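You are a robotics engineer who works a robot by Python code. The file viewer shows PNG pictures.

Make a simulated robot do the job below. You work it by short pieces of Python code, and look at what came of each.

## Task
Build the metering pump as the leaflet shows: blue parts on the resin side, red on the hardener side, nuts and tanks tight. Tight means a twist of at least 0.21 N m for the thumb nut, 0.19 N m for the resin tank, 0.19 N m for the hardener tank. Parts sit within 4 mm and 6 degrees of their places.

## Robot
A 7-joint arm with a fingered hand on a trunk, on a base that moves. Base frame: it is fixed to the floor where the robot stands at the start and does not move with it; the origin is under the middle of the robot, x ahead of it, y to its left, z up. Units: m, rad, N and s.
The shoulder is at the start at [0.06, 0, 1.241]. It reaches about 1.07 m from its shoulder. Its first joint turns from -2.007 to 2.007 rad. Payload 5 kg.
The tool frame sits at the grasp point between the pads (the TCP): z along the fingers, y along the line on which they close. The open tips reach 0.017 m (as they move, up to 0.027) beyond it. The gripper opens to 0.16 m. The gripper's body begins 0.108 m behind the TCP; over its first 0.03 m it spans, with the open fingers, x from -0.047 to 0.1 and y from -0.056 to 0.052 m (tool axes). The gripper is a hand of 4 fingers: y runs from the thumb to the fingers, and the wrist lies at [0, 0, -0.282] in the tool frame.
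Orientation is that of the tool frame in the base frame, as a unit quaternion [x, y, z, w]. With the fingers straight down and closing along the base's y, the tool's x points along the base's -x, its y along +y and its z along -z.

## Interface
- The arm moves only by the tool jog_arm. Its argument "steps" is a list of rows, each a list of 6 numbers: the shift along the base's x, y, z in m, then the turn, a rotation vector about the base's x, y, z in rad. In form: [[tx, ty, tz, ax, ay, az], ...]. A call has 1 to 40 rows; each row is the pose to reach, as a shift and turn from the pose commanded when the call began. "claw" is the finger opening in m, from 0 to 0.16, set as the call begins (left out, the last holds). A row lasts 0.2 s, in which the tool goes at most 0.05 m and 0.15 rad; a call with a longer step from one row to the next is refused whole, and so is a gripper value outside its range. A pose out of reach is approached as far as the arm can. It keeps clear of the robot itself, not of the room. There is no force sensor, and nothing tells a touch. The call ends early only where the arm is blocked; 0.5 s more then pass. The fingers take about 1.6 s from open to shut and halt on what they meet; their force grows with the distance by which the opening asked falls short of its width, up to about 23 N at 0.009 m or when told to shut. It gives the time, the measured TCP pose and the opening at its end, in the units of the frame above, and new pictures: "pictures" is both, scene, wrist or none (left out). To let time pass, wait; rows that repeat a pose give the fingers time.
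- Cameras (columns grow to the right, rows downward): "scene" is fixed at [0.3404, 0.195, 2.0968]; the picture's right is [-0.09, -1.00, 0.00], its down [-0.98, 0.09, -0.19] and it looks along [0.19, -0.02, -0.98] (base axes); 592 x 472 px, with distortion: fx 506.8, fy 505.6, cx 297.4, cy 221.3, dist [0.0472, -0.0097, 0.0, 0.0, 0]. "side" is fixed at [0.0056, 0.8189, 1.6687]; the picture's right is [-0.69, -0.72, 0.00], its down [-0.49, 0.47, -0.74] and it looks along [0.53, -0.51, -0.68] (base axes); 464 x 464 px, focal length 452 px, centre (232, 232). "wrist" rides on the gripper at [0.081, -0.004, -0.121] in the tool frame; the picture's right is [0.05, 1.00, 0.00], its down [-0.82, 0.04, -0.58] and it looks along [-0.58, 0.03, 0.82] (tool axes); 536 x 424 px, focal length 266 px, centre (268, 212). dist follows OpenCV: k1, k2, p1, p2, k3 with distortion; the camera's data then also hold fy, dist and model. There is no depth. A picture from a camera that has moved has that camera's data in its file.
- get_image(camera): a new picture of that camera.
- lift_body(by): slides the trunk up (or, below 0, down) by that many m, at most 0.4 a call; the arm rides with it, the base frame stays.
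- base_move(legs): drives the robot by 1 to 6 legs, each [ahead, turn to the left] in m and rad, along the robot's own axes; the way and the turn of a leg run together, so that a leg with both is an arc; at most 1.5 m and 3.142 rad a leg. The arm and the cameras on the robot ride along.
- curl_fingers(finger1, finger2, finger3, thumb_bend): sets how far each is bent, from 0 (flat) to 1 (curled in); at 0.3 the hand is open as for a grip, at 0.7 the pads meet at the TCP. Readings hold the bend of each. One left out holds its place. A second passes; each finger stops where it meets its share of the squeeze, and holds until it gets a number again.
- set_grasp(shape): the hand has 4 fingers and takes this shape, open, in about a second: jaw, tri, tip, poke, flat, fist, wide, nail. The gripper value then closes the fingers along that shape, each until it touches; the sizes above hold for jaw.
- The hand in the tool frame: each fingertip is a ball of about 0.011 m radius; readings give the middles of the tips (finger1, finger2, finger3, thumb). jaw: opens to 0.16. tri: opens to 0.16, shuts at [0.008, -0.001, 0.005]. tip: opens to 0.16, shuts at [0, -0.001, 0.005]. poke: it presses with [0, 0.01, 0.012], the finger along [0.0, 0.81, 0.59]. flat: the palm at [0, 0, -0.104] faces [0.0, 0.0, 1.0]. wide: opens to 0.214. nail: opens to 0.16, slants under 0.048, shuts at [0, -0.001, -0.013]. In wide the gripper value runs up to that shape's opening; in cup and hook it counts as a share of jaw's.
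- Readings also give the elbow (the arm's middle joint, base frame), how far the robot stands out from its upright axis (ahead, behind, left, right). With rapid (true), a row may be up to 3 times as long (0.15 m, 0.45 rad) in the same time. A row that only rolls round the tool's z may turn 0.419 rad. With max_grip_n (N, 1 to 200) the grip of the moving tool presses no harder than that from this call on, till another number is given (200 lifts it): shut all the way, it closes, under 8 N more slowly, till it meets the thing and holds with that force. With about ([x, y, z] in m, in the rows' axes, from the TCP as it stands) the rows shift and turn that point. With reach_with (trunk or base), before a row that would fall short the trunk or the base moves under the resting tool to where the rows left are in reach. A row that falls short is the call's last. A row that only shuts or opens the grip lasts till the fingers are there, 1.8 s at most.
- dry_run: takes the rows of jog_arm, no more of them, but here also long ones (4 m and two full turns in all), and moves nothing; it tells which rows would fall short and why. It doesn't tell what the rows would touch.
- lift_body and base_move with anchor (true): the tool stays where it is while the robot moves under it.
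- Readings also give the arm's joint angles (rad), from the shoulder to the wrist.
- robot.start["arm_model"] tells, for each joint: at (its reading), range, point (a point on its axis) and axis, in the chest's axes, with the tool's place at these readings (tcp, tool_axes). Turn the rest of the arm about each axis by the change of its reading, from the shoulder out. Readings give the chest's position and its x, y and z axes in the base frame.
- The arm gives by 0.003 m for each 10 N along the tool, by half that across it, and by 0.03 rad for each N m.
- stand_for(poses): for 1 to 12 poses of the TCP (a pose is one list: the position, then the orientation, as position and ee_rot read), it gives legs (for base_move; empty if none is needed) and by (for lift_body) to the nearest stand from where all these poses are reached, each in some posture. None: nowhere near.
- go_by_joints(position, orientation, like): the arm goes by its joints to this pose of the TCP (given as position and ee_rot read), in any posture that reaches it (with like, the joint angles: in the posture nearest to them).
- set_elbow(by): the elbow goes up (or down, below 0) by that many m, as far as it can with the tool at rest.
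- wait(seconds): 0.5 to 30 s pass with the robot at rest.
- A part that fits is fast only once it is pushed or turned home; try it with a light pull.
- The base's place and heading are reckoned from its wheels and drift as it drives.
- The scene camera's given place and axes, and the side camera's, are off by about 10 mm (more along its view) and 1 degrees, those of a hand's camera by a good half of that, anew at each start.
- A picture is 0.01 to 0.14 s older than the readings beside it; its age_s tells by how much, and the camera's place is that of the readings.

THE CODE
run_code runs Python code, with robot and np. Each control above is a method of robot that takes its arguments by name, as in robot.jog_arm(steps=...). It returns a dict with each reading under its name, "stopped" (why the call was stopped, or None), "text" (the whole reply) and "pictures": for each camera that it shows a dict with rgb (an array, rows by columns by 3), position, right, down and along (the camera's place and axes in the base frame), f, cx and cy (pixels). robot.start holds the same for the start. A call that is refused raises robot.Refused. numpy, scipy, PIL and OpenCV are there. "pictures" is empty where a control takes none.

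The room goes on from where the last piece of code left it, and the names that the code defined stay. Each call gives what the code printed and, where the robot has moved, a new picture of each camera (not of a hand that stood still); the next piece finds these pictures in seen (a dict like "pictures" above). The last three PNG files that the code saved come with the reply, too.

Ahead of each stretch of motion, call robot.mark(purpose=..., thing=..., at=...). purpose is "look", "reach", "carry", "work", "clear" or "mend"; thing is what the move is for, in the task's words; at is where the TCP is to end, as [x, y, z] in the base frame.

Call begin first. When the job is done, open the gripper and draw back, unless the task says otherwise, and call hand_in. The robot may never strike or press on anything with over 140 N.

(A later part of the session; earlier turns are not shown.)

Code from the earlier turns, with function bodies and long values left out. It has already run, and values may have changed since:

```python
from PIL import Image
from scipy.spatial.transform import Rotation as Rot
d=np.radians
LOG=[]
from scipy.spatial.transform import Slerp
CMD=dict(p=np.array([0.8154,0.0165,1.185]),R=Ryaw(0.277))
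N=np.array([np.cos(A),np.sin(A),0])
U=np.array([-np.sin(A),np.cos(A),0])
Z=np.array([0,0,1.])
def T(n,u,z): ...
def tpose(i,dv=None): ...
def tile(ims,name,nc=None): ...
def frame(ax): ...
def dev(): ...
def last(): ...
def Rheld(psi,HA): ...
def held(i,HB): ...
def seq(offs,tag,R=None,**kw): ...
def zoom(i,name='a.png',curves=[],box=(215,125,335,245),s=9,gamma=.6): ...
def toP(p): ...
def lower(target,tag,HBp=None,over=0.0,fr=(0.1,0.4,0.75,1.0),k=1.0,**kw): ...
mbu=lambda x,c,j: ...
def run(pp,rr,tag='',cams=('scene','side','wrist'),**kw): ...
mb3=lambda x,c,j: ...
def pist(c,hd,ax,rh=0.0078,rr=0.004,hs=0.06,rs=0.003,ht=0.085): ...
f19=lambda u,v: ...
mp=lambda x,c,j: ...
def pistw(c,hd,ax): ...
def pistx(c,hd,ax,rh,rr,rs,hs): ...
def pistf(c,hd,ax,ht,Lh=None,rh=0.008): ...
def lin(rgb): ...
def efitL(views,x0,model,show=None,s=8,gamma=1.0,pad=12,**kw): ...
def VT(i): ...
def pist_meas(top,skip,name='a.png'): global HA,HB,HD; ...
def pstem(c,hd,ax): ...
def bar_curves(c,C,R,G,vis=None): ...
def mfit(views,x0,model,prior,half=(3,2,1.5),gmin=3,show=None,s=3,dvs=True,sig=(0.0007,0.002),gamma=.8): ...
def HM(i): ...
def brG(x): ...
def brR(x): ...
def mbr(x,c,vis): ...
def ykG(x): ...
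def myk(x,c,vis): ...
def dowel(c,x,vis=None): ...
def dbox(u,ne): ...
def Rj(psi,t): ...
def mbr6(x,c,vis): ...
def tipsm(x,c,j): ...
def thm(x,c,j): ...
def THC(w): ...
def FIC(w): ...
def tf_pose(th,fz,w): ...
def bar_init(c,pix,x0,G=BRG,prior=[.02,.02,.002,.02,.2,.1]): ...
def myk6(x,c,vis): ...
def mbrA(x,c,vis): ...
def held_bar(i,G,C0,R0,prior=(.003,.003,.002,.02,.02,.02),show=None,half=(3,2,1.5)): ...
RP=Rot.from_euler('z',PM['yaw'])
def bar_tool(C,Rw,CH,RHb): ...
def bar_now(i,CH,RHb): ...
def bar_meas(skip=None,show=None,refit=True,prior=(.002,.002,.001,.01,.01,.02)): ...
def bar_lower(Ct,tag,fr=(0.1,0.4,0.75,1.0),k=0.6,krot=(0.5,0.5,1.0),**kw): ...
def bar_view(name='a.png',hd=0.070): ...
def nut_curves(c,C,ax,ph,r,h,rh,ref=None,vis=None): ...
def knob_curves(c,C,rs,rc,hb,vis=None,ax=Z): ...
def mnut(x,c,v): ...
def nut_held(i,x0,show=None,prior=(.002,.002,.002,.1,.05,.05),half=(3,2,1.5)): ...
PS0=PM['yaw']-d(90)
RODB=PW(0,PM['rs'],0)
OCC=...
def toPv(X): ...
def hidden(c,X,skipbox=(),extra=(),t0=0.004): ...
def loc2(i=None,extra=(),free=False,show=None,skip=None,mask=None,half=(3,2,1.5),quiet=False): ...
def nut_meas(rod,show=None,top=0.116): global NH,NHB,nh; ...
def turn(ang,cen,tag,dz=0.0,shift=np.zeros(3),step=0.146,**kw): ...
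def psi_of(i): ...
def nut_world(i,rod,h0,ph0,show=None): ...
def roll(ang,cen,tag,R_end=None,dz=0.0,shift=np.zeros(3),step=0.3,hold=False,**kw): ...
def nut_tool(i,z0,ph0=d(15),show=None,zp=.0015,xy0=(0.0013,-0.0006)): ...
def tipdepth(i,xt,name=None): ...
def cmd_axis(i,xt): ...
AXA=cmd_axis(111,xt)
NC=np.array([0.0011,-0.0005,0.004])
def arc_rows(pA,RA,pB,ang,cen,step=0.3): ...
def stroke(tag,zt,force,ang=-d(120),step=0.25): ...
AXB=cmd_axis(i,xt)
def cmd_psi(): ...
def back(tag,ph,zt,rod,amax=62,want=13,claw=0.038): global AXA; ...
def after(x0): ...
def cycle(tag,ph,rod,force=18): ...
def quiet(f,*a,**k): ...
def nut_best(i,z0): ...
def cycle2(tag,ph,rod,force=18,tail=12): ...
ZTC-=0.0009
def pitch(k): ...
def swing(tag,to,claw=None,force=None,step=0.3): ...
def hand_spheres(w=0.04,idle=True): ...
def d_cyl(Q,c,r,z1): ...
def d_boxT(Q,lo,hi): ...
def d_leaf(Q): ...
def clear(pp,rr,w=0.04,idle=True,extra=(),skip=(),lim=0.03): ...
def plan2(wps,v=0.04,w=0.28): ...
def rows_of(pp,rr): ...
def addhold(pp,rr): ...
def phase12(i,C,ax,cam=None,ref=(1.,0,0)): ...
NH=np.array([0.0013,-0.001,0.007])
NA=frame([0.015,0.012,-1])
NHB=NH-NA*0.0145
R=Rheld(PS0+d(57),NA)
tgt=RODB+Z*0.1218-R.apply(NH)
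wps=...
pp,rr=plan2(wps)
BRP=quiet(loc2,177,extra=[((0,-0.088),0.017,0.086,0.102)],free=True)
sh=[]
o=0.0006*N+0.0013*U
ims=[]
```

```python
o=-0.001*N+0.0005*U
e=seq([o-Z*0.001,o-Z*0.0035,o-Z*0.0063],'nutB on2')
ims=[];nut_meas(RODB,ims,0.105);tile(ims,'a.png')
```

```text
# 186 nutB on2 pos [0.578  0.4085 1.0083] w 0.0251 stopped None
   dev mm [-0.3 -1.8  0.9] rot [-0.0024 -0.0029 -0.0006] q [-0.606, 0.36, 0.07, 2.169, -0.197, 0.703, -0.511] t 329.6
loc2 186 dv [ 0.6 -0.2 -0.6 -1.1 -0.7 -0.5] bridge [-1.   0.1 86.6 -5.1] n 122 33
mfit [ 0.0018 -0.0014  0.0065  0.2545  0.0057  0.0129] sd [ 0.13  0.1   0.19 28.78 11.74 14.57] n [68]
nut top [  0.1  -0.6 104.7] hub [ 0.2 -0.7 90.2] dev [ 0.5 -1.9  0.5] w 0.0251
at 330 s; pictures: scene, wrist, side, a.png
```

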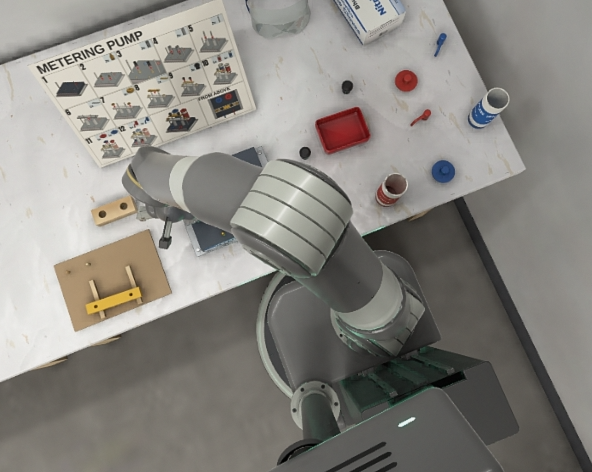

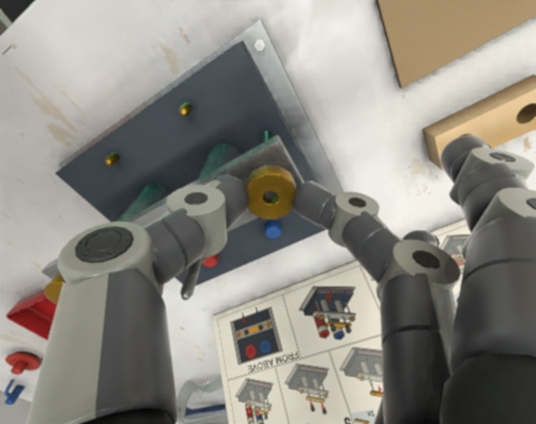

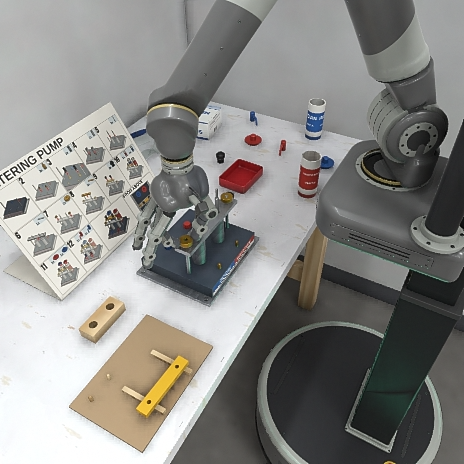

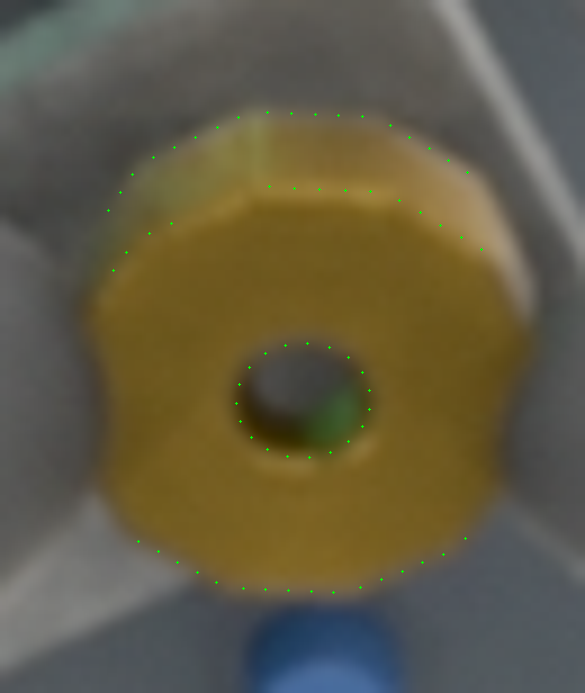

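```python
robot.mark(purpose='work',thing='second thumb nut: screw it down',at=list(CMD['p']))
AXR=(AXA.copy(),AXB.copy(),ZTC)
e=roll(-d(118),np.array([0.0016,-0.0012,0.0065]),'nutB turn1',dz=0.0003,shift=0.0004*U,max_grip_n=14)
e=seq([Z*0.001],'nutB open1',claw=0.038)
i=last();xt=nut_tool(i,0.006);AXB=cmd_axis(i,xt);AXA=AXB.copy()
ZTC=CMD['p'][2]-(toP(tpose(i)[0])[2]-0.1095);print('ZTC',ZTC,AXR[2],'tcp h',toP(tpose(i)[0])[2])
NUTB=[0.1045]
def lookB(i):
    global AXA
    loc2(i,extra=[((0,0.088),0.017,0.088,0.106)],quiet=True)
    xt=quiet(nut_tool,i,toP(tpose(i)[0])[2]-NUTB[-1]);AXA=cmd_axis(i,xt);ph=phase12(i,xt[:3],[xt[4],xt[5],-1])[0]
    h=toP(held(i,xt[:3]))[2];xw=quiet(nut_world,i,RODB+RP.apply([0,-0.0003,0]),h,d(ph)+psi_of(i)+np.pi);NUTB.append(toP(xw[:3])[2])
    print(i,LOG[i]['tag'],'h %.1f (%.1f)'%(1000*NUTB[-1],1000*h),'in tool',(1000*xt[:3]).round(1),'phase %.1f'%ph,'tcp h %.1f'%(1000*toP(tpose(i)[0])[2]),'dev',(1000*dev()).round(1));return ph
swing('nutB 2 back',58,step=0.36);ph=lookB(last())
zoom(last(),'a.png',[],box=(150,130,350,320),s=6,gamma=.8);
```

```text
# 187 nutB turn1 pos [0.5755 0.4072 1.0083] w 0.0256 stopped None
   dev mm [-0.4 -0.9  0.6] rot [-0.0035  0.0012 -0.0026] q [-1.079, 0.386, -0.435, 2.18, 0.065, 0.714, 1.332] t 331.6
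# 188 nutB open1 pos [0.5768 0.409  1.0085] w 0.0384 stopped None
   dev mm [ 0.9  0.9 -0.2] rot [-0.0028 -0.0006 -0.0026] q [-1.079, 0.386, -0.435, 2.176, 0.065, 0.717, 1.33] t 333.1
mfit [-0.0005 -0.0001  0.006   0.2605  0.0304  0.0115] sd [ 0.24  0.07  0.37 23.26  4.66  4.88] n [90]
ZTC 1.005923440695021 1.006036685853292 tcp h 0.11224889391786885

Traceback (most recent call last):
  File "code159", line 14, in <module>
    swing('nutB 2 back',58,step=0.36);ph=lookB(last())
    ~~~~~^^^^^^^^^^^^^^^^^^^^^^^^^^^^
  File "code148", line 13, in swing
    return quiet(run,np.array(pp),Rot.concatenate(rr),tag,**kw)
  File "code144", line 5, in quiet
    with contextlib.redirect_stdout(s): return f(*a,**k)
                                               ~^^^^^^^^
  File "code63", line 7, in run
    r=robot.jog_arm(steps=rows,**kw)
Refused: row 1 steps farther than a row can; nothing moved
at 333 s; pictures: scene, wrist, side
```

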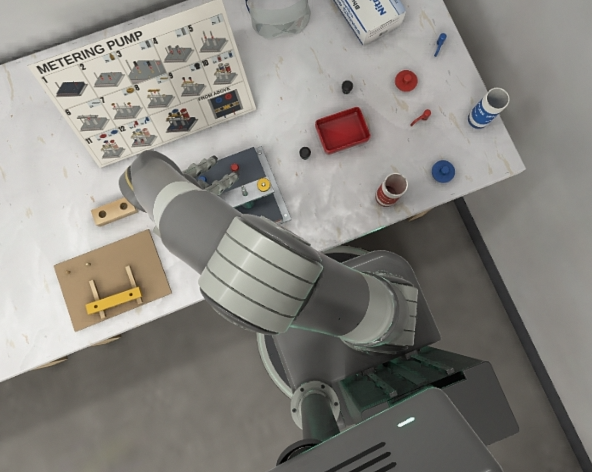

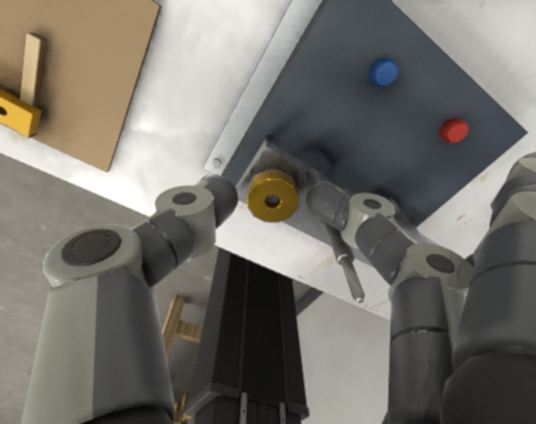

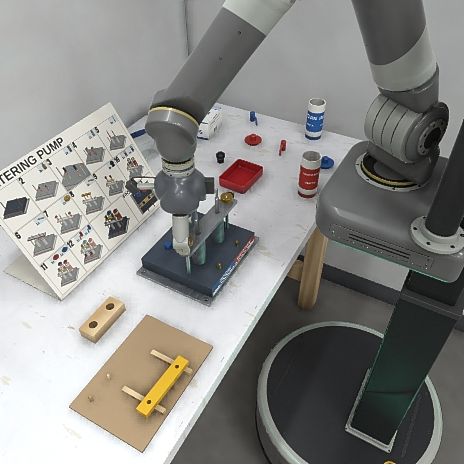

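```python
def swing(tag,to,claw=None,force=None,step=0.3):
    now=np.degrees(cmd_psi()-PS0);Ra=CMD['R'];ax=lambda a:np.r_[(AXB+(AXA-AXB)*(a+60)/120)[:2],ZTC-NC[2]];kw={}
    if claw==0: quiet(seq,[ax(now)-Ra.apply(NC)-CMD['p']],tag+' grip',claw=0.0,max_grip_n=force,cams=('wrist',))
    pp,rr=arc_rows(CMD['p']+Ra.apply(NC),Ra,ax(to),d(to-now),NC,step)
    if claw: pp=[CMD['p']]+pp;rr=[Ra]+rr;kw['claw']=claw
    try: return quiet(run,np.array(pp),Rot.concatenate(rr),tag,**kw)
    except robot.Refused: return quiet(run,np.array(pp),Rot.concatenate(rr),tag,rapid=True,**kw)
swing('nutB 2 back',58,step=0.36);ph=lookB(last())
zoom(last(),'a.png',[],box=(150,130,350,320),s=6,gamma=.8);
```

```text
189 nutB 2 back h 105.1 (105.0) in tool [ 0.6 -0.7  3.8] phase 16.0 tcp h 108.8 dev [ 0.1  0.1 -0.4]
at 335 s; pictures: scene, wrist, side, a.png
```

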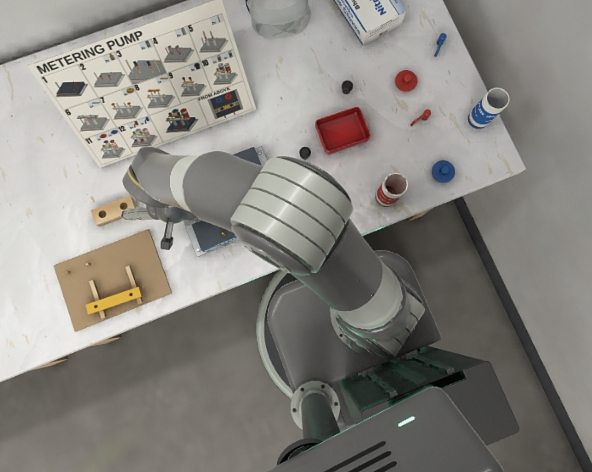

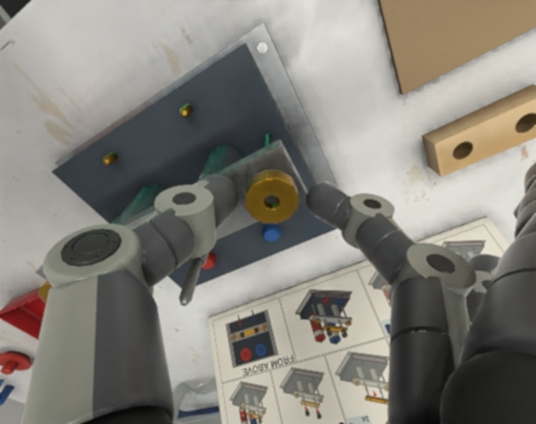

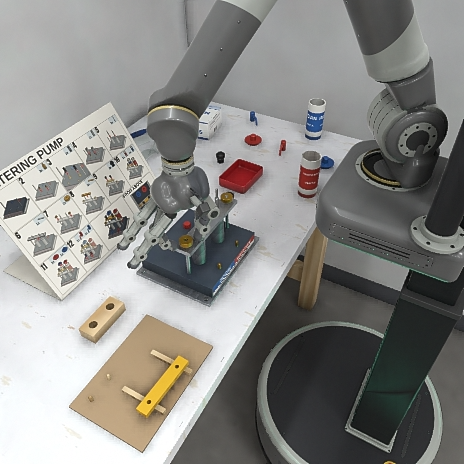

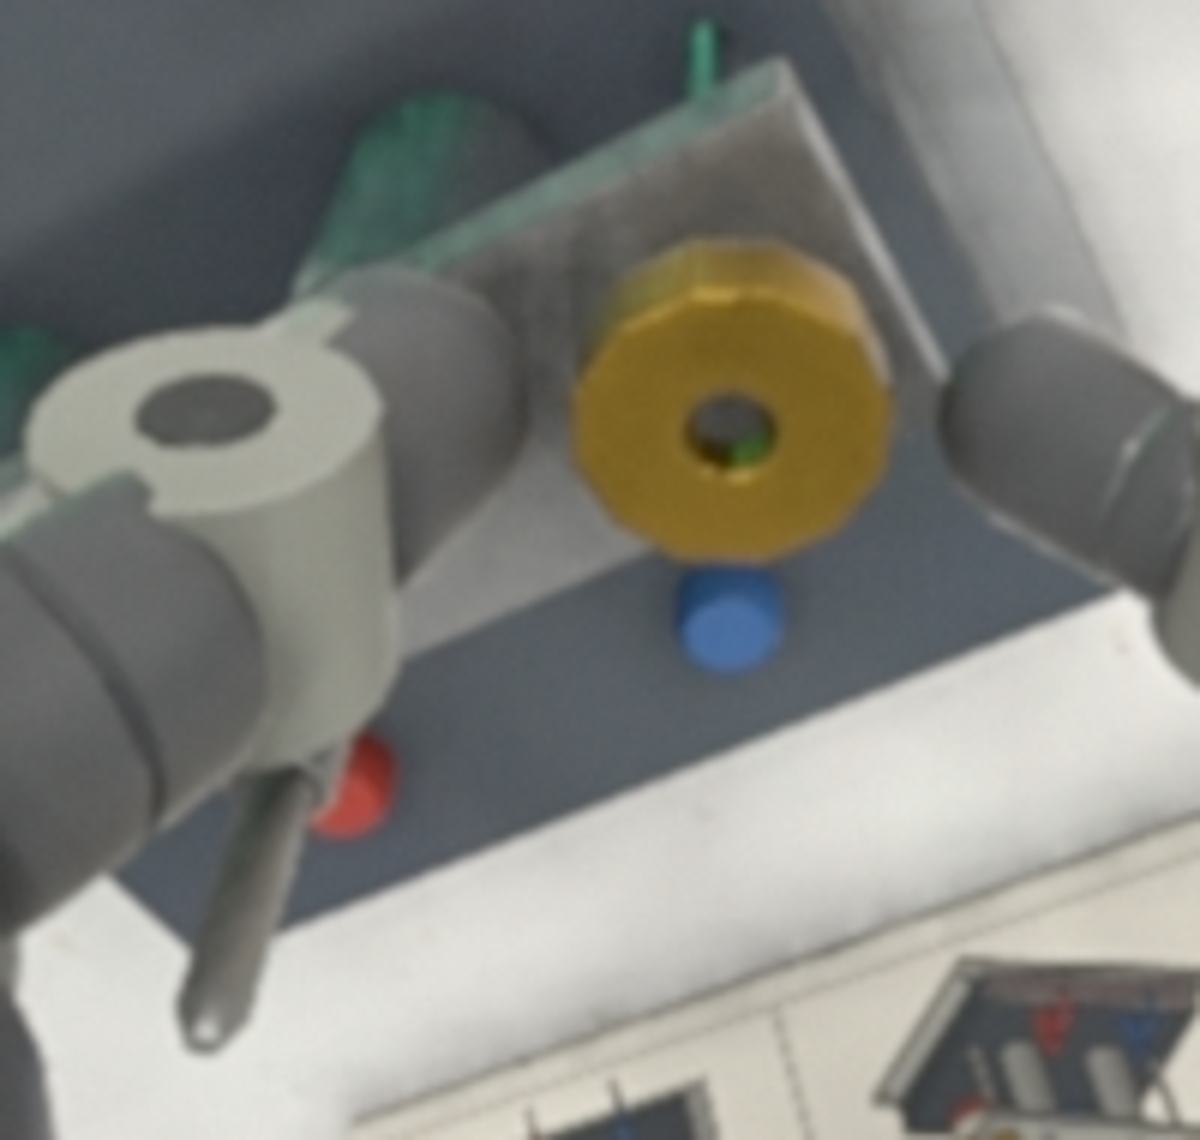

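```python
def ph_now():
    i=last();xt=quiet(nut_tool,i,0.006);return phase12(i,xt[:3],[xt[4],xt[5],-1])[0],xt
def ret_angle(ph,now,amax=58,want=13,loss=10):
    room=amax-now;al=room-((room-(ph-want))%30)
    return now+(al if room-al<=loss else room)
ZTC+=0.0003
for k in range(2,10):
    swing('nutB %d'%k,-62,claw=0,force=18,step=0.33);p2,xh=ph_now()
    swing('nutB %d back'%(k+1),ret_angle(p2,-62),claw=0.038,step=0.36);print('   after turn %.1f, back to %.0f'%(p2,np.degrees(cmd_psi()-PS0)));ph=lookB(last())
    if NUTB[-1]<0.1016 or NUTB[-1]>NUTB[-2]+0.0006: break
zoom(last(),'a.png',[],box=(200,130,350,260),s=7,gamma=.8);
```

```text
after turn 19.1, back to 58
192 nutB 3 back h 105.0 (105.1) in tool [ 1.9 -0.   3.7] phase 18.3 tcp h 108.7 dev [ 0.6 -0.6 -0.8]
   after turn 25.4, back to 58
195 nutB 4 back h 104.6 (104.5) in tool [1.5 0.5 3.4] phase 24.6 tcp h 107.9 dev [ 0.9 -2.2 -1.6]
   after turn 22.7, back to 58
198 nutB 5 back h 103.9 (103.7) in tool [ 0.8 -1.8  5.6] phase 23.3 tcp h 109.3 dev [ 1.1 -0.5 -0.2]
   after turn 24.0, back to 58
201 nutB 6 back h 103.6 (103.5) in tool [ 0.7 -0.   4.6] phase 23.9 tcp h 108.1 dev [ 0.5 -1.2 -1.4]
   after turn 28.7, back to 58
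204 nutB 7 back h 103.1 (103.7) in tool [ 1.6 -0.5  5.3] phase 29.8 tcp h 109.0 dev [ 0.6 -1.3 -0.5]
   after turn 3.7, back to 49
207 nutB 8 back h 102.7 (102.5) in tool [0.8 1.  5.3] phase 10.5 tcp h 107.8 dev [ 0.2 -2.3 -1.7]
   after turn 23.6, back to 58
210 nutB 9 back h 102.3 (102.0) in tool [ 0.9 -0.7  7.1] phase 22.8 tcp h 109.1 dev [ 0.2 -2.4 -0.4]
   after turn 23.1, back to 58
213 nutB 10 back h 102.0 (101.7) in tool [ 1.7 -1.8  6.3] phase 24.3 tcp h 108.0 dev [ 1.  -1.1 -1.5]
at 386 s; pictures: scene, wrist, side, a.png
```

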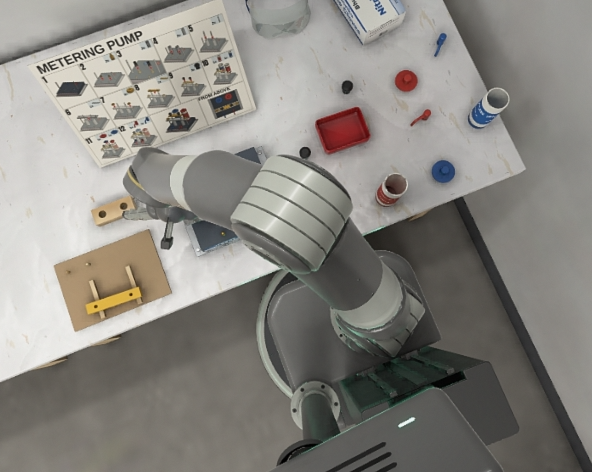

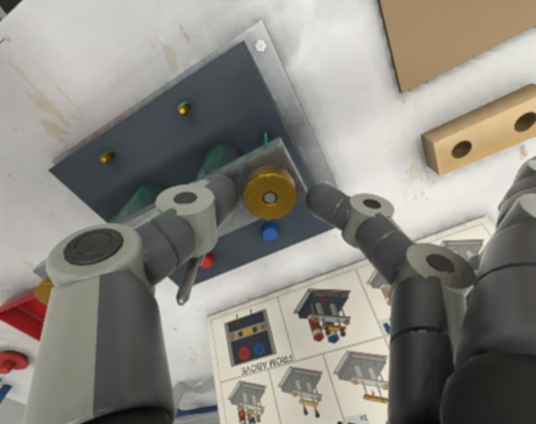

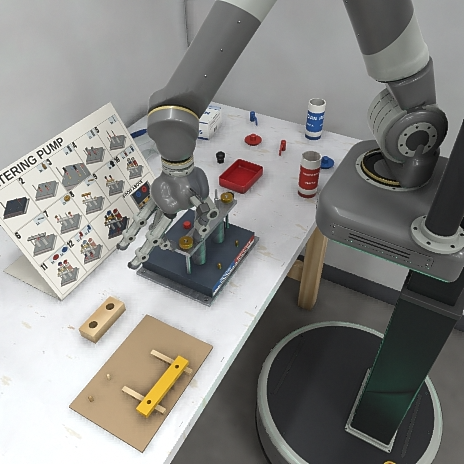

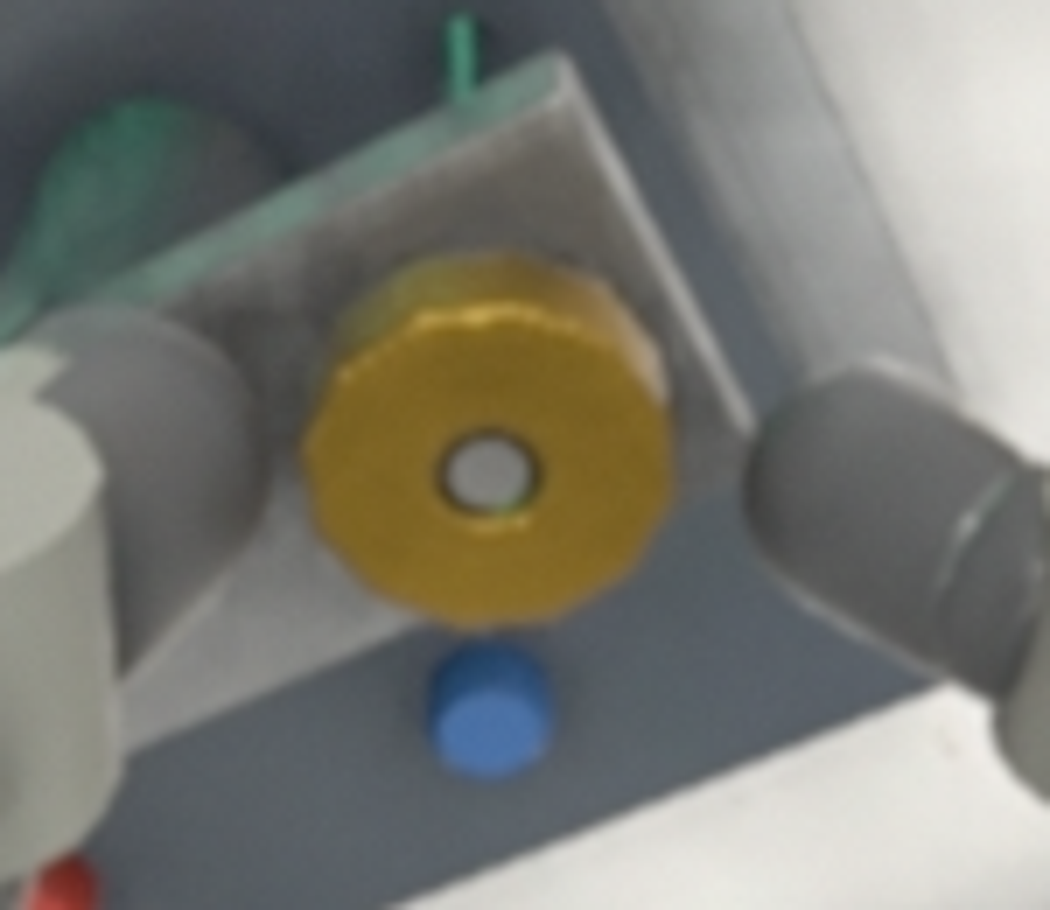

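```python
def wrap(a): return (a+10)%30-10
for k in range(10,16):
    swing('nutB %d'%k,-50,claw=0,force=18,step=0.33);p1,xh=ph_now()
    quiet(turn,-d(12),NC,'nutB tail',step=0.11);p2,xh=ph_now();sl=wrap(p2-p1)
    print('   stroke %d: phase %.1f -> %.1f -> %.1f, tail slip %.1f, w'%(k,ph,p1,p2,sl),LOG[-1]['r']['width'],'twist',(tpose(last())[1]*CMD['R'].inv()).as_rotvec()[2].round(4))
    if sl>4: break
    swing('nutB %d back'%(k+1),ret_angle(p2,-62,loss=16),claw=0.038,step=0.36);ph=lookB(last())
    if NUTB[-1]<0.1002: break
tile([zoom(k,None,[],box=(225,150,320,240),s=7,gamma=.7) for k in (last()-1,last())]+[Image.fromarray(LOG[last()]['pics']['side']['rgb']).crop((170,185,245,275)).resize((600,720),Image.BICUBIC)],'a.png')
```

```text
stroke 10: phase 24.3 -> 20.3 -> 24.3, tail slip 3.9, w 0.0242 twist -0.0026
217 nutB 11 back h 101.2 (101.2) in tool [0.8 0.6 7. ] phase 23.9 tcp h 108.2 dev [ 0.3 -2.4 -1.3]
   stroke 11: phase 23.9 -> 25.9 -> 27.2, tail slip 1.3, w 0.0244 twist 0.0
221 nutB 12 back h 101.0 (100.4) in tool [ 0.5 -0.6  7. ] phase 13.4 tcp h 107.5 dev [ 0.1 -1.9 -2. ]
   stroke 12: phase 13.4 -> 13.7 -> 14.7, tail slip 1.0, w 0.0234 twist -0.002
225 nutB 13 back h 100.2 (99.7) in tool [ 0.9 -1.3  8.4] phase 13.8 tcp h 108.1 dev [ 0.4 -1.1 -1.3]
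at 408 s; pictures: scene, wrist, side, a.png
```

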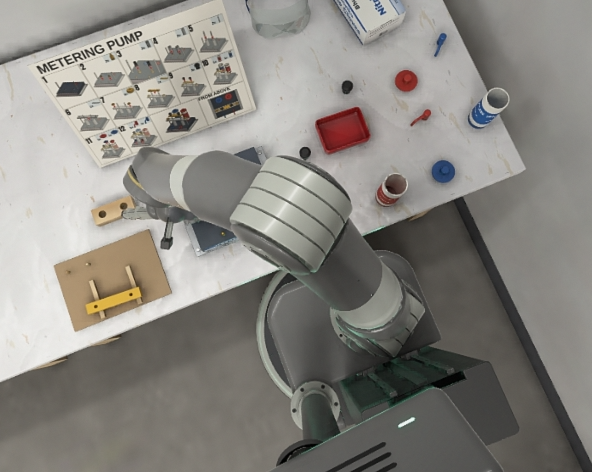

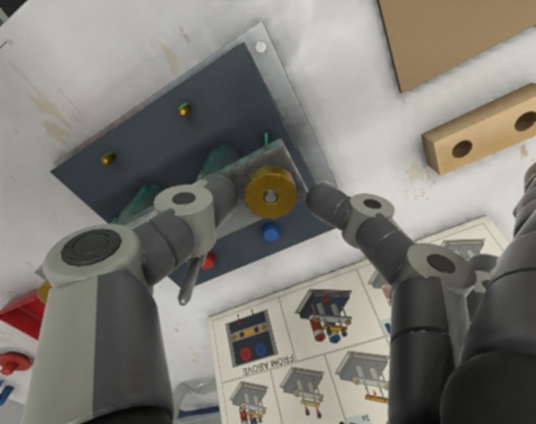

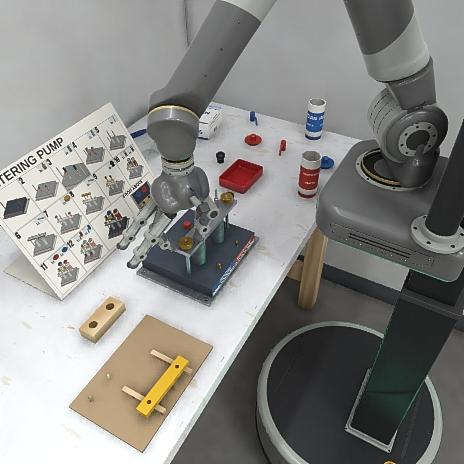

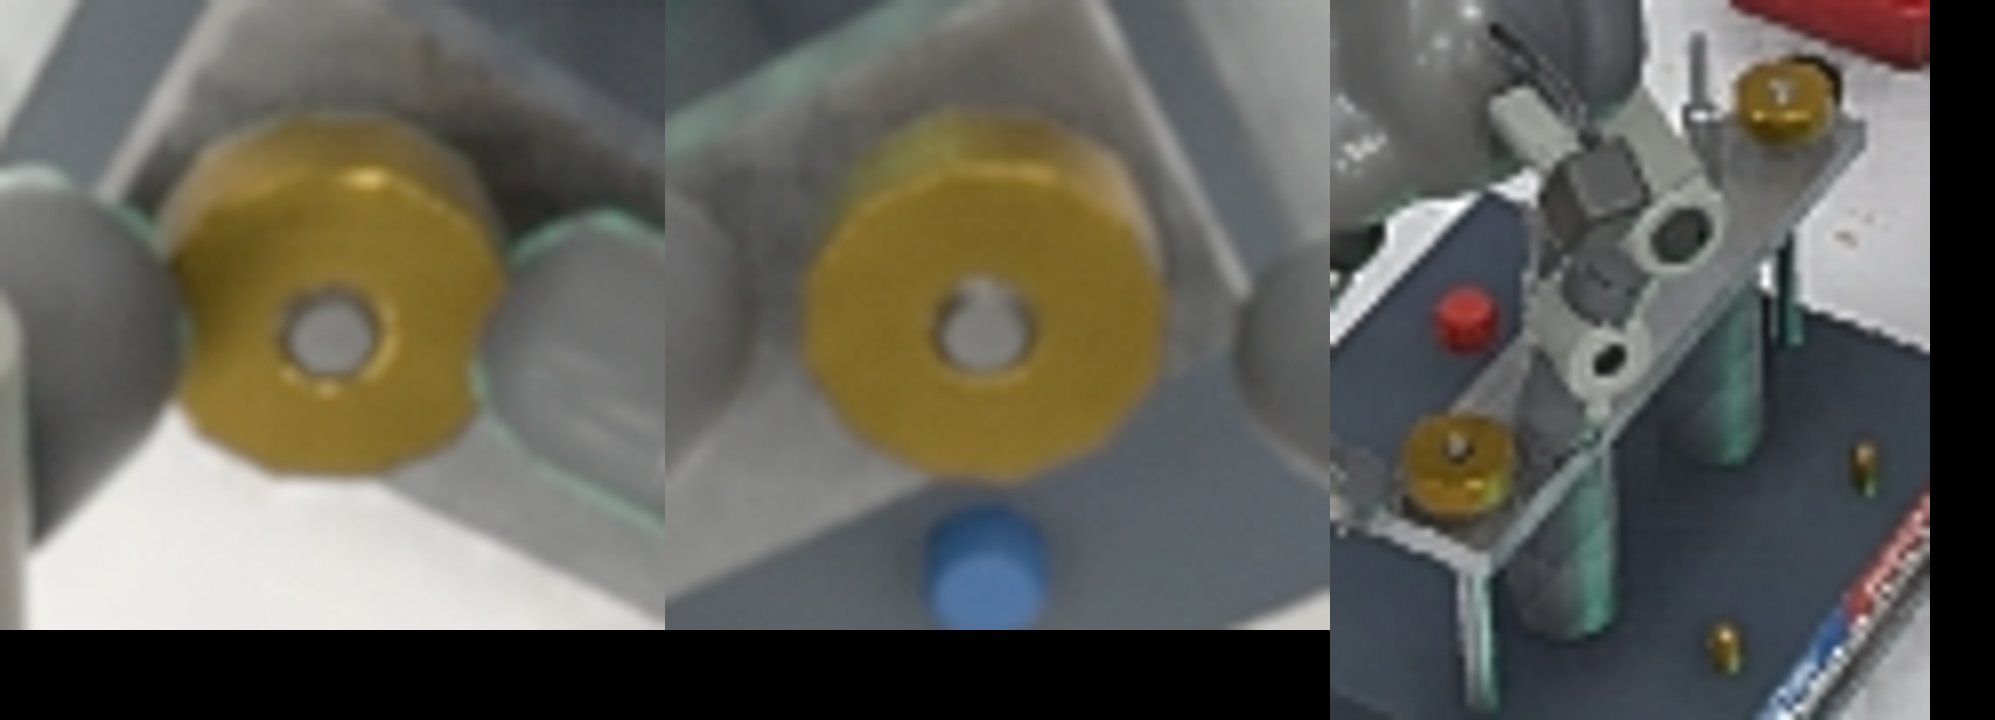

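```python
def stepturn(tag,to,force,stepdeg=20,stop=5,grip=True):
    if grip:
        now=np.degrees(cmd_psi()-PS0);ax=np.r_[(AXB+(AXA-AXB)*(now+60)/120)[:2],ZTC-NC[2]]
        quiet(seq,[ax-CMD['R'].apply(NC)-CMD['p']],tag+' grip',claw=0.0,max_grip_n=force,cams=('wrist',))
    pa,_=ph_now();tot=0
    while np.degrees(cmd_psi()-PS0)>to+1:
        a=min(stepdeg,np.degrees(cmd_psi()-PS0)-to);quiet(turn,-d(a),NC,tag+' step',shift=np.r_[(AXB-AXA)[:2]*a/120,0],step=0.148)
        pb,xt=ph_now();sl=(pb-pa+6)%30-6;pa=pb;tot+=sl
        print('   %d at %.0f: phase %.1f slip %.1f'%(last(),np.degrees(cmd_psi()-PS0),pb,sl),'in tool',(1000*xt[:3]).round(1),'w',LOG[-1]['r']['width'],'twist %.4f'%(tpose(last())[1]*CMD['R'].inv()).as_rotvec()[2],'dev',(1000*dev()).round(1))
        if sl>stop: break
    return pa,sl
print('start',ph)
p2,sl=stepturn('nutB 13',-62,20)
zoom(last(),'a.png',[],box=(200,130,350,260),s=7,gamma=.8);
```

```text
start 13.838043471880235
   227 at 38: phase 17.2 slip 1.9 in tool [ 2.  -0.1  6.6] w 0.0245 twist -0.0008 dev [ 0.1 -1.  -0.8]
   228 at 18: phase 15.8 slip -1.3 in tool [2.6 0.2 6.8] w 0.024 twist 0.0015 dev [-0.9 -1.1 -1.2]
   229 at -2: phase 20.0 slip 4.2 in tool [ 2.  -0.1  7.4] w 0.0237 twist 0.0011 dev [-0.3  0.4  0. ]
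   230 at -22: phase 24.8 slip 4.7 in tool [ 2.  -0.9  9.5] w 0.0223 twist 0.0011 dev [0.2 0.6 2.4]
   231 at -42: phase 14.3 slip 19.5 in tool [2.  0.3 6.5] w 0.0188 twist 0.0005 dev [2.9 0.4 6.1]
at 415 s; pictures: scene, wrist, side, a.png
```

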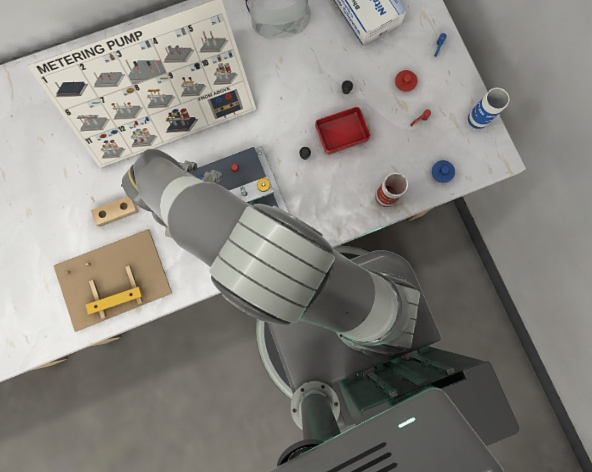

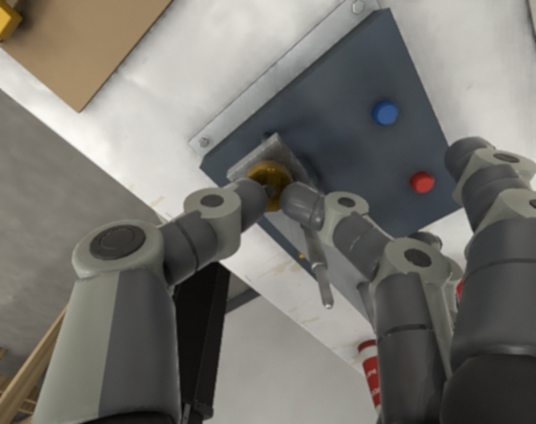

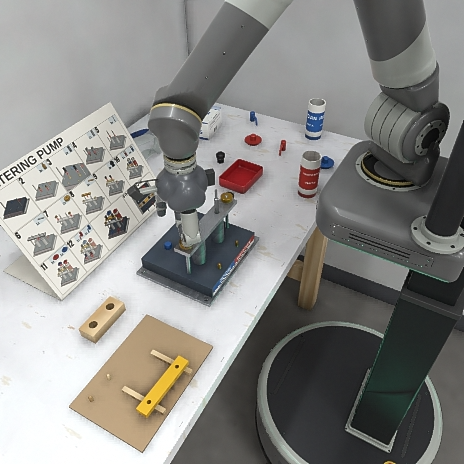

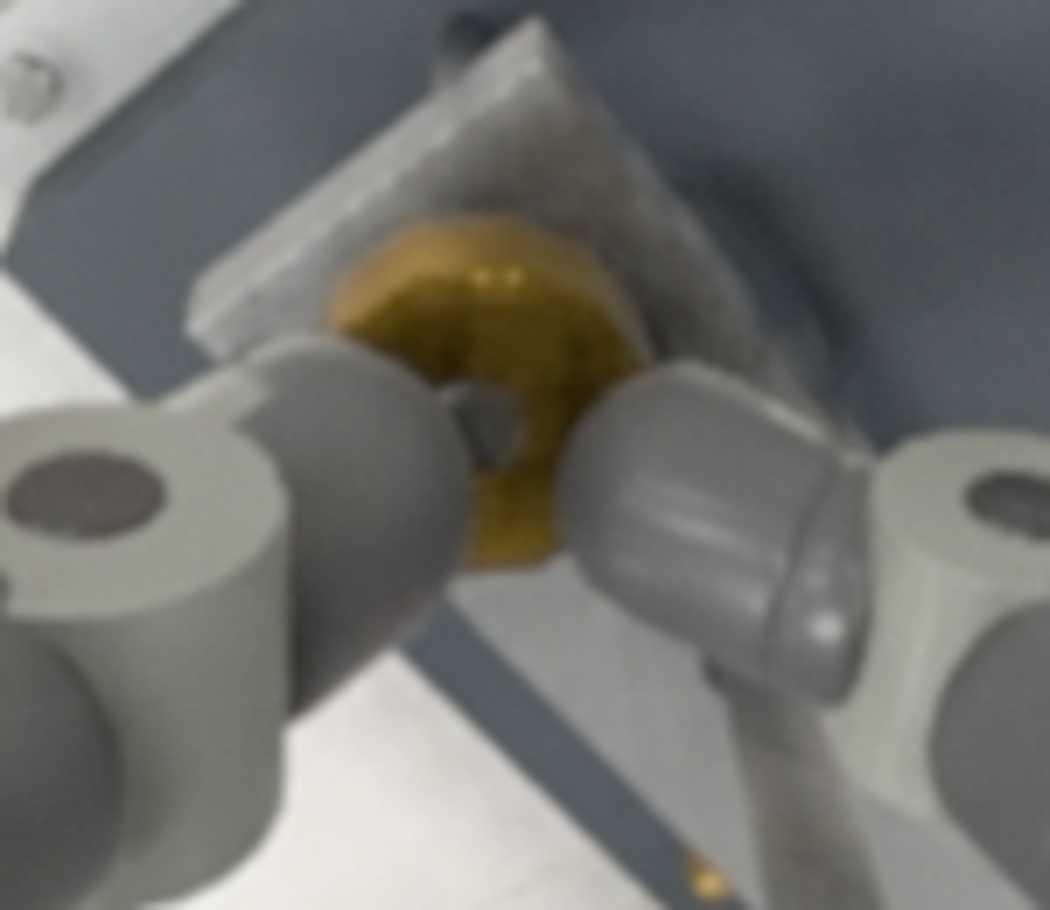

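```python
robot.mark(purpose='mend',thing='second thumb nut: grip deeper to tighten it',at=list(CMD['p']-Z*0.004))
e=seq([Z*0.002],'nutB open',claw=0.04)
ph,xt=ph_now();now=np.degrees(cmd_psi()-PS0);print('phase',ph,'at',now,xt[:3])
AXB=cmd_axis(last(),xt);AXA=AXB.copy()
def start_angle(ph,now,lo=-4,hi=26,want=9): 
    a=now+((ph-want)%30)
    while a<lo: a+=30
    while a>hi: a-=30
    return a
a0=min(start_angle(ph,now),22);print(a0)
Ra=CMD['R'];Re=Rj(PS0+d(a0),d(-2));ZLOW=ZTC-0.0042;NC2=np.array([0.001,-0.0006,0.004])
pa=CMD['p'].copy();pe=np.r_[AXB[:2],0]-Re.apply(NC2)*[1,1,0]+Z*ZLOW
n=int(np.ceil((a0-now)/8.2));f=np.arange(1,n+1)/n;rr=Slerp([0,1],Rot.concatenate([Ra,Re]))(np.r_[f,1]);zf=np.r_[np.clip((now+(a0-now)*f+20)/(a0+20),0,1)*0.9,1]
pp=np.array([np.r_[(pa+(pe-pa)*t)[:2],pa[2]+(pe[2]-pa[2])*z] for t,z in zip(np.r_[f,1],zf)])
e=run(pp,rr,'nutB low')
i=last();loc2(i,extra=[((0,0.088),0.017,0.086,0.102)]);xt=nut_tool(i,0.004);print('tcp h',toP(tpose(i)[0])[2],'nut h',toP(held(i,xt[:3]))[2],phase12(i,xt[:3],[xt[4],xt[5],-1]))
zoom(last(),'a.png',[],box=(200,130,350,260),s=7,gamma=.8);
```

```text
# 232 nutB open pos [0.5789 0.406  1.0116] w 0.0277 stopped None
   dev mm [ 3.3 -0.6  3.4] rot [ 0.0071 -0.0036 -0.001 ] q [-0.997, 0.358, -0.349, 2.19, 0.016, 0.696, 1.042] t 415.3
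phase 11.170684010418618 at -41.999999999999986 [ 0.0007 -0.0004  0.0061]
20.170684010418633
# 233 nutB low pos [0.5767 0.405  1.0014] w 0.0396 stopped None
   dev mm [ 0.1 -1.9 -0.6] rot [0.0004 0.0037 0.0029] q [-0.756, 0.356, -0.08, 2.204, -0.122, 0.637, 0.108] t 418.4
loc2 233 dv [ 0.1 -0.8 -0.7  2.9 -1.4  1.1] bridge [-0.9  0.4 86.4 -5.5] n 83 93
mfit [0.0018 0.0006 0.0034 0.3888 0.0236 0.0347] sd [ 0.25  0.09  0.42 23.43  4.6   4.78] n [77]
tcp h 0.10386697821444646 nut h 0.10047054412021894 (np.float64(21.616352896681683), np.float64(0.1460168766989498))
at 418 s; pictures: scene, wrist, side, a.png
```

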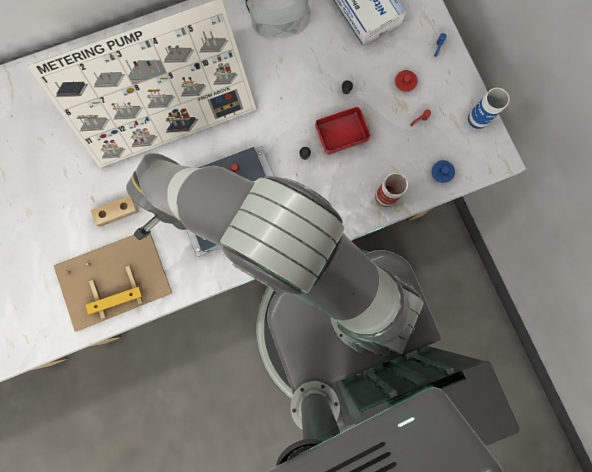

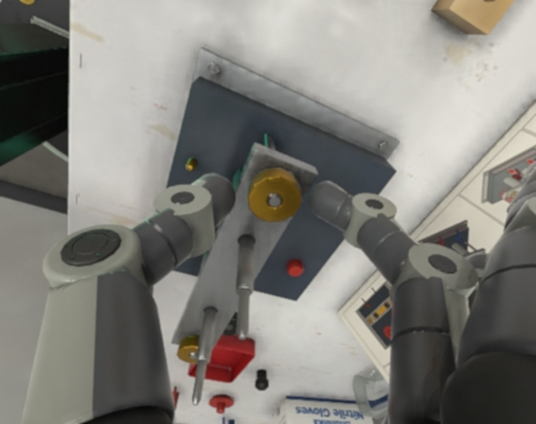

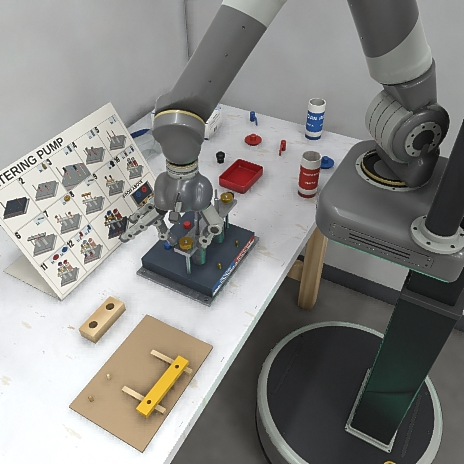

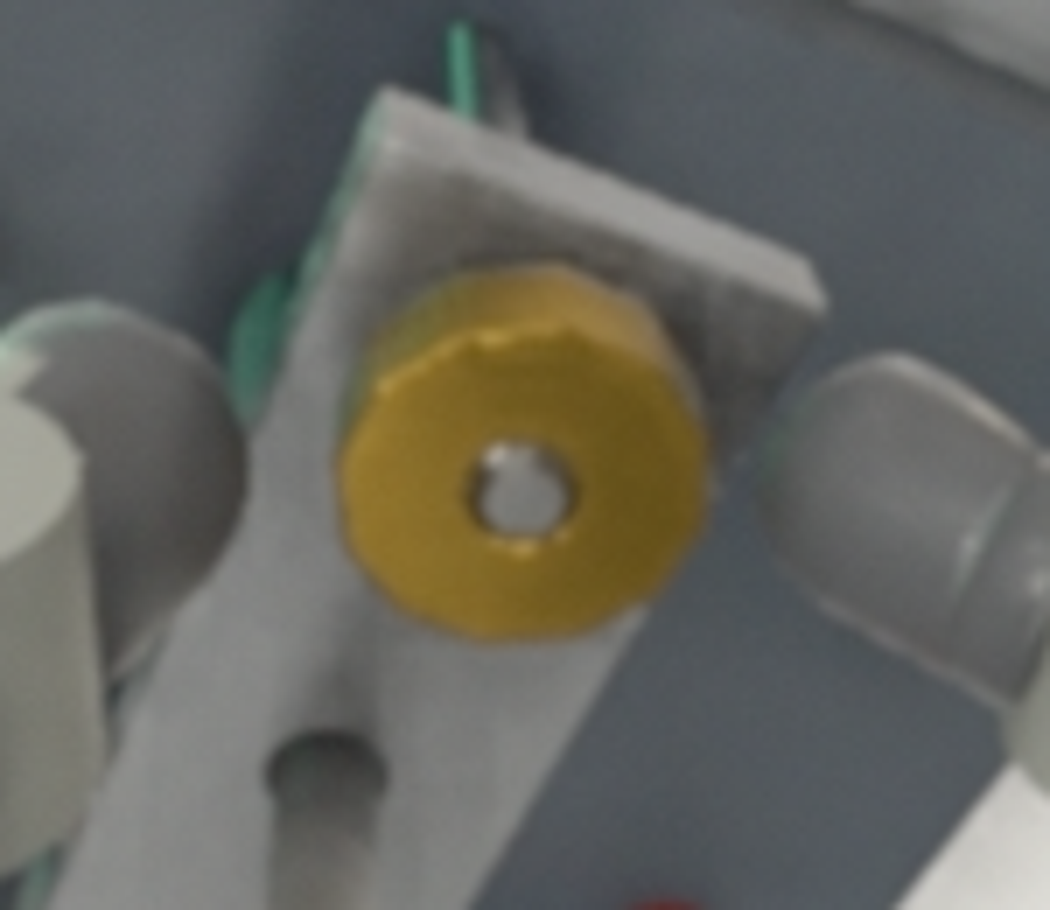

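```python
robot.mark(purpose='work',thing='second thumb nut: tighten it',at=list(CMD['p']))
def yaw_of(i,ru=0.088):
    loc2(i,extra=[((0,ru),0.017,0.086,0.102)],quiet=True);return psi_of(i)
def state(ru=0.088):
    i=last();pb,xt=ph_now();ps=yaw_of(i,ru);wp=(pb+np.degrees(ps))%30
    print('   %d cmd %.0f: twist %.1f mrad, phase in hand %.1f, in world %.1f'%(i,np.degrees(cmd_psi()-PS0),1000*(ps-cmd_psi()),pb,wp),'in tool',(1000*xt[:3]).round(1),'w',LOG[-1]['r']['width'],'dev',(1000*dev()).round(1),'q7',LOG[-1]['r']['joint angles'][6],'tips',np.array(LOG[-1]['r']['fingertips'])[[1,3]].round(4).tolist());return wp,xt
w0,_=state()
o=CMD['R'].apply([0.0007,0.0011,0])*[1,1,0]
quiet(seq,[o,o,o],'nutB firm',claw=0.0,max_grip_n=200);w0,_=state()
for k in range(5):
    quiet(turn,-d(8),NC2,'nutB tighten');w1,xt=state();mv=(w0-w1+8)%30-8;w0=w1;print('      nut moved %.1f'%mv)
    if mv<2.0 and k>=1 or dev()[2]>0.002: break
tile([zoom(k,None,[],box=(215,145,330,245),s=7,gamma=.7) for k in (234,last())],'a.png')
```

```text
233 cmd 20: twist 3.3 mrad, phase in hand 21.6, in world 29.0 in tool [1.7 0.6 3.7] w 0.0396 dev [-0.2 -1.9 -1.4] q7 0.108 tips [[-0.0001, 0.0315, 0.0057], [-0.0001, -0.0334, 0.0039]]
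   234 cmd 20: twist 3.3 mrad, phase in hand 17.1, in world 24.5 in tool [2.  1.2 5.2] w 0.0242 dev [-1.  -3.8 -0.1] q7 0.108 tips [[0.0003, 0.0257, 0.0063], [-0.0001, -0.0231, 0.0037]]
   235 cmd 12: twist 3.8 mrad, phase in hand 19.4, in world 18.8 in tool [ 1.1 -0.   4.6] w 0.0223 dev [-1.  -2.2  0.2] q7 0.234 tips [[-0.0003, 0.0187, 0.0041], [0.0, -0.0201, 0.0029]]
      nut moved 5.7
   236 cmd 4: twist 5.8 mrad, phase in hand 19.4, in world 10.9 in tool [1.3 0.3 4. ] w 0.0223 dev [-1.3 -1.5  0.2] q7 0.372 tips [[-0.0003, 0.0187, 0.0041], [0.0, -0.0201, 0.0029]]
      nut moved 7.9
   237 cmd -4: twist 7.6 mrad, phase in hand 19.8, in world 3.5 in tool [ 0.  -0.1  6.4] w 0.0223 dev [-1.3 -1.1  0.5] q7 0.494 tips [[-0.0003, 0.0187, 0.0041], [0.0, -0.0201, 0.0029]]
      nut moved 7.5
   238 cmd -12: twist 7.1 mrad, phase in hand 23.9, in world 29.5 in tool [-0.1 -0.1  6. ] w 0.0224 dev [-1.5 -0.8  0.1] q7 0.618 tips [[-0.0003, 0.0187, 0.0041], [0.0, -0.0201, 0.0029]]
      nut moved 4.0
   239 cmd -20: twist -0.0 mrad, phase in hand 13.2, in world 10.4 in tool [0.6 0.3 5.5] w 0.0236 dev [-1.3 -0.2  1.2] q7 0.754 tips [[-0.0003, 0.0187, 0.0041], [0.0, -0.0201, 0.0029]]
      nut moved 19.1
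at 423 s; pictures: scene, wrist, side, a.png
```

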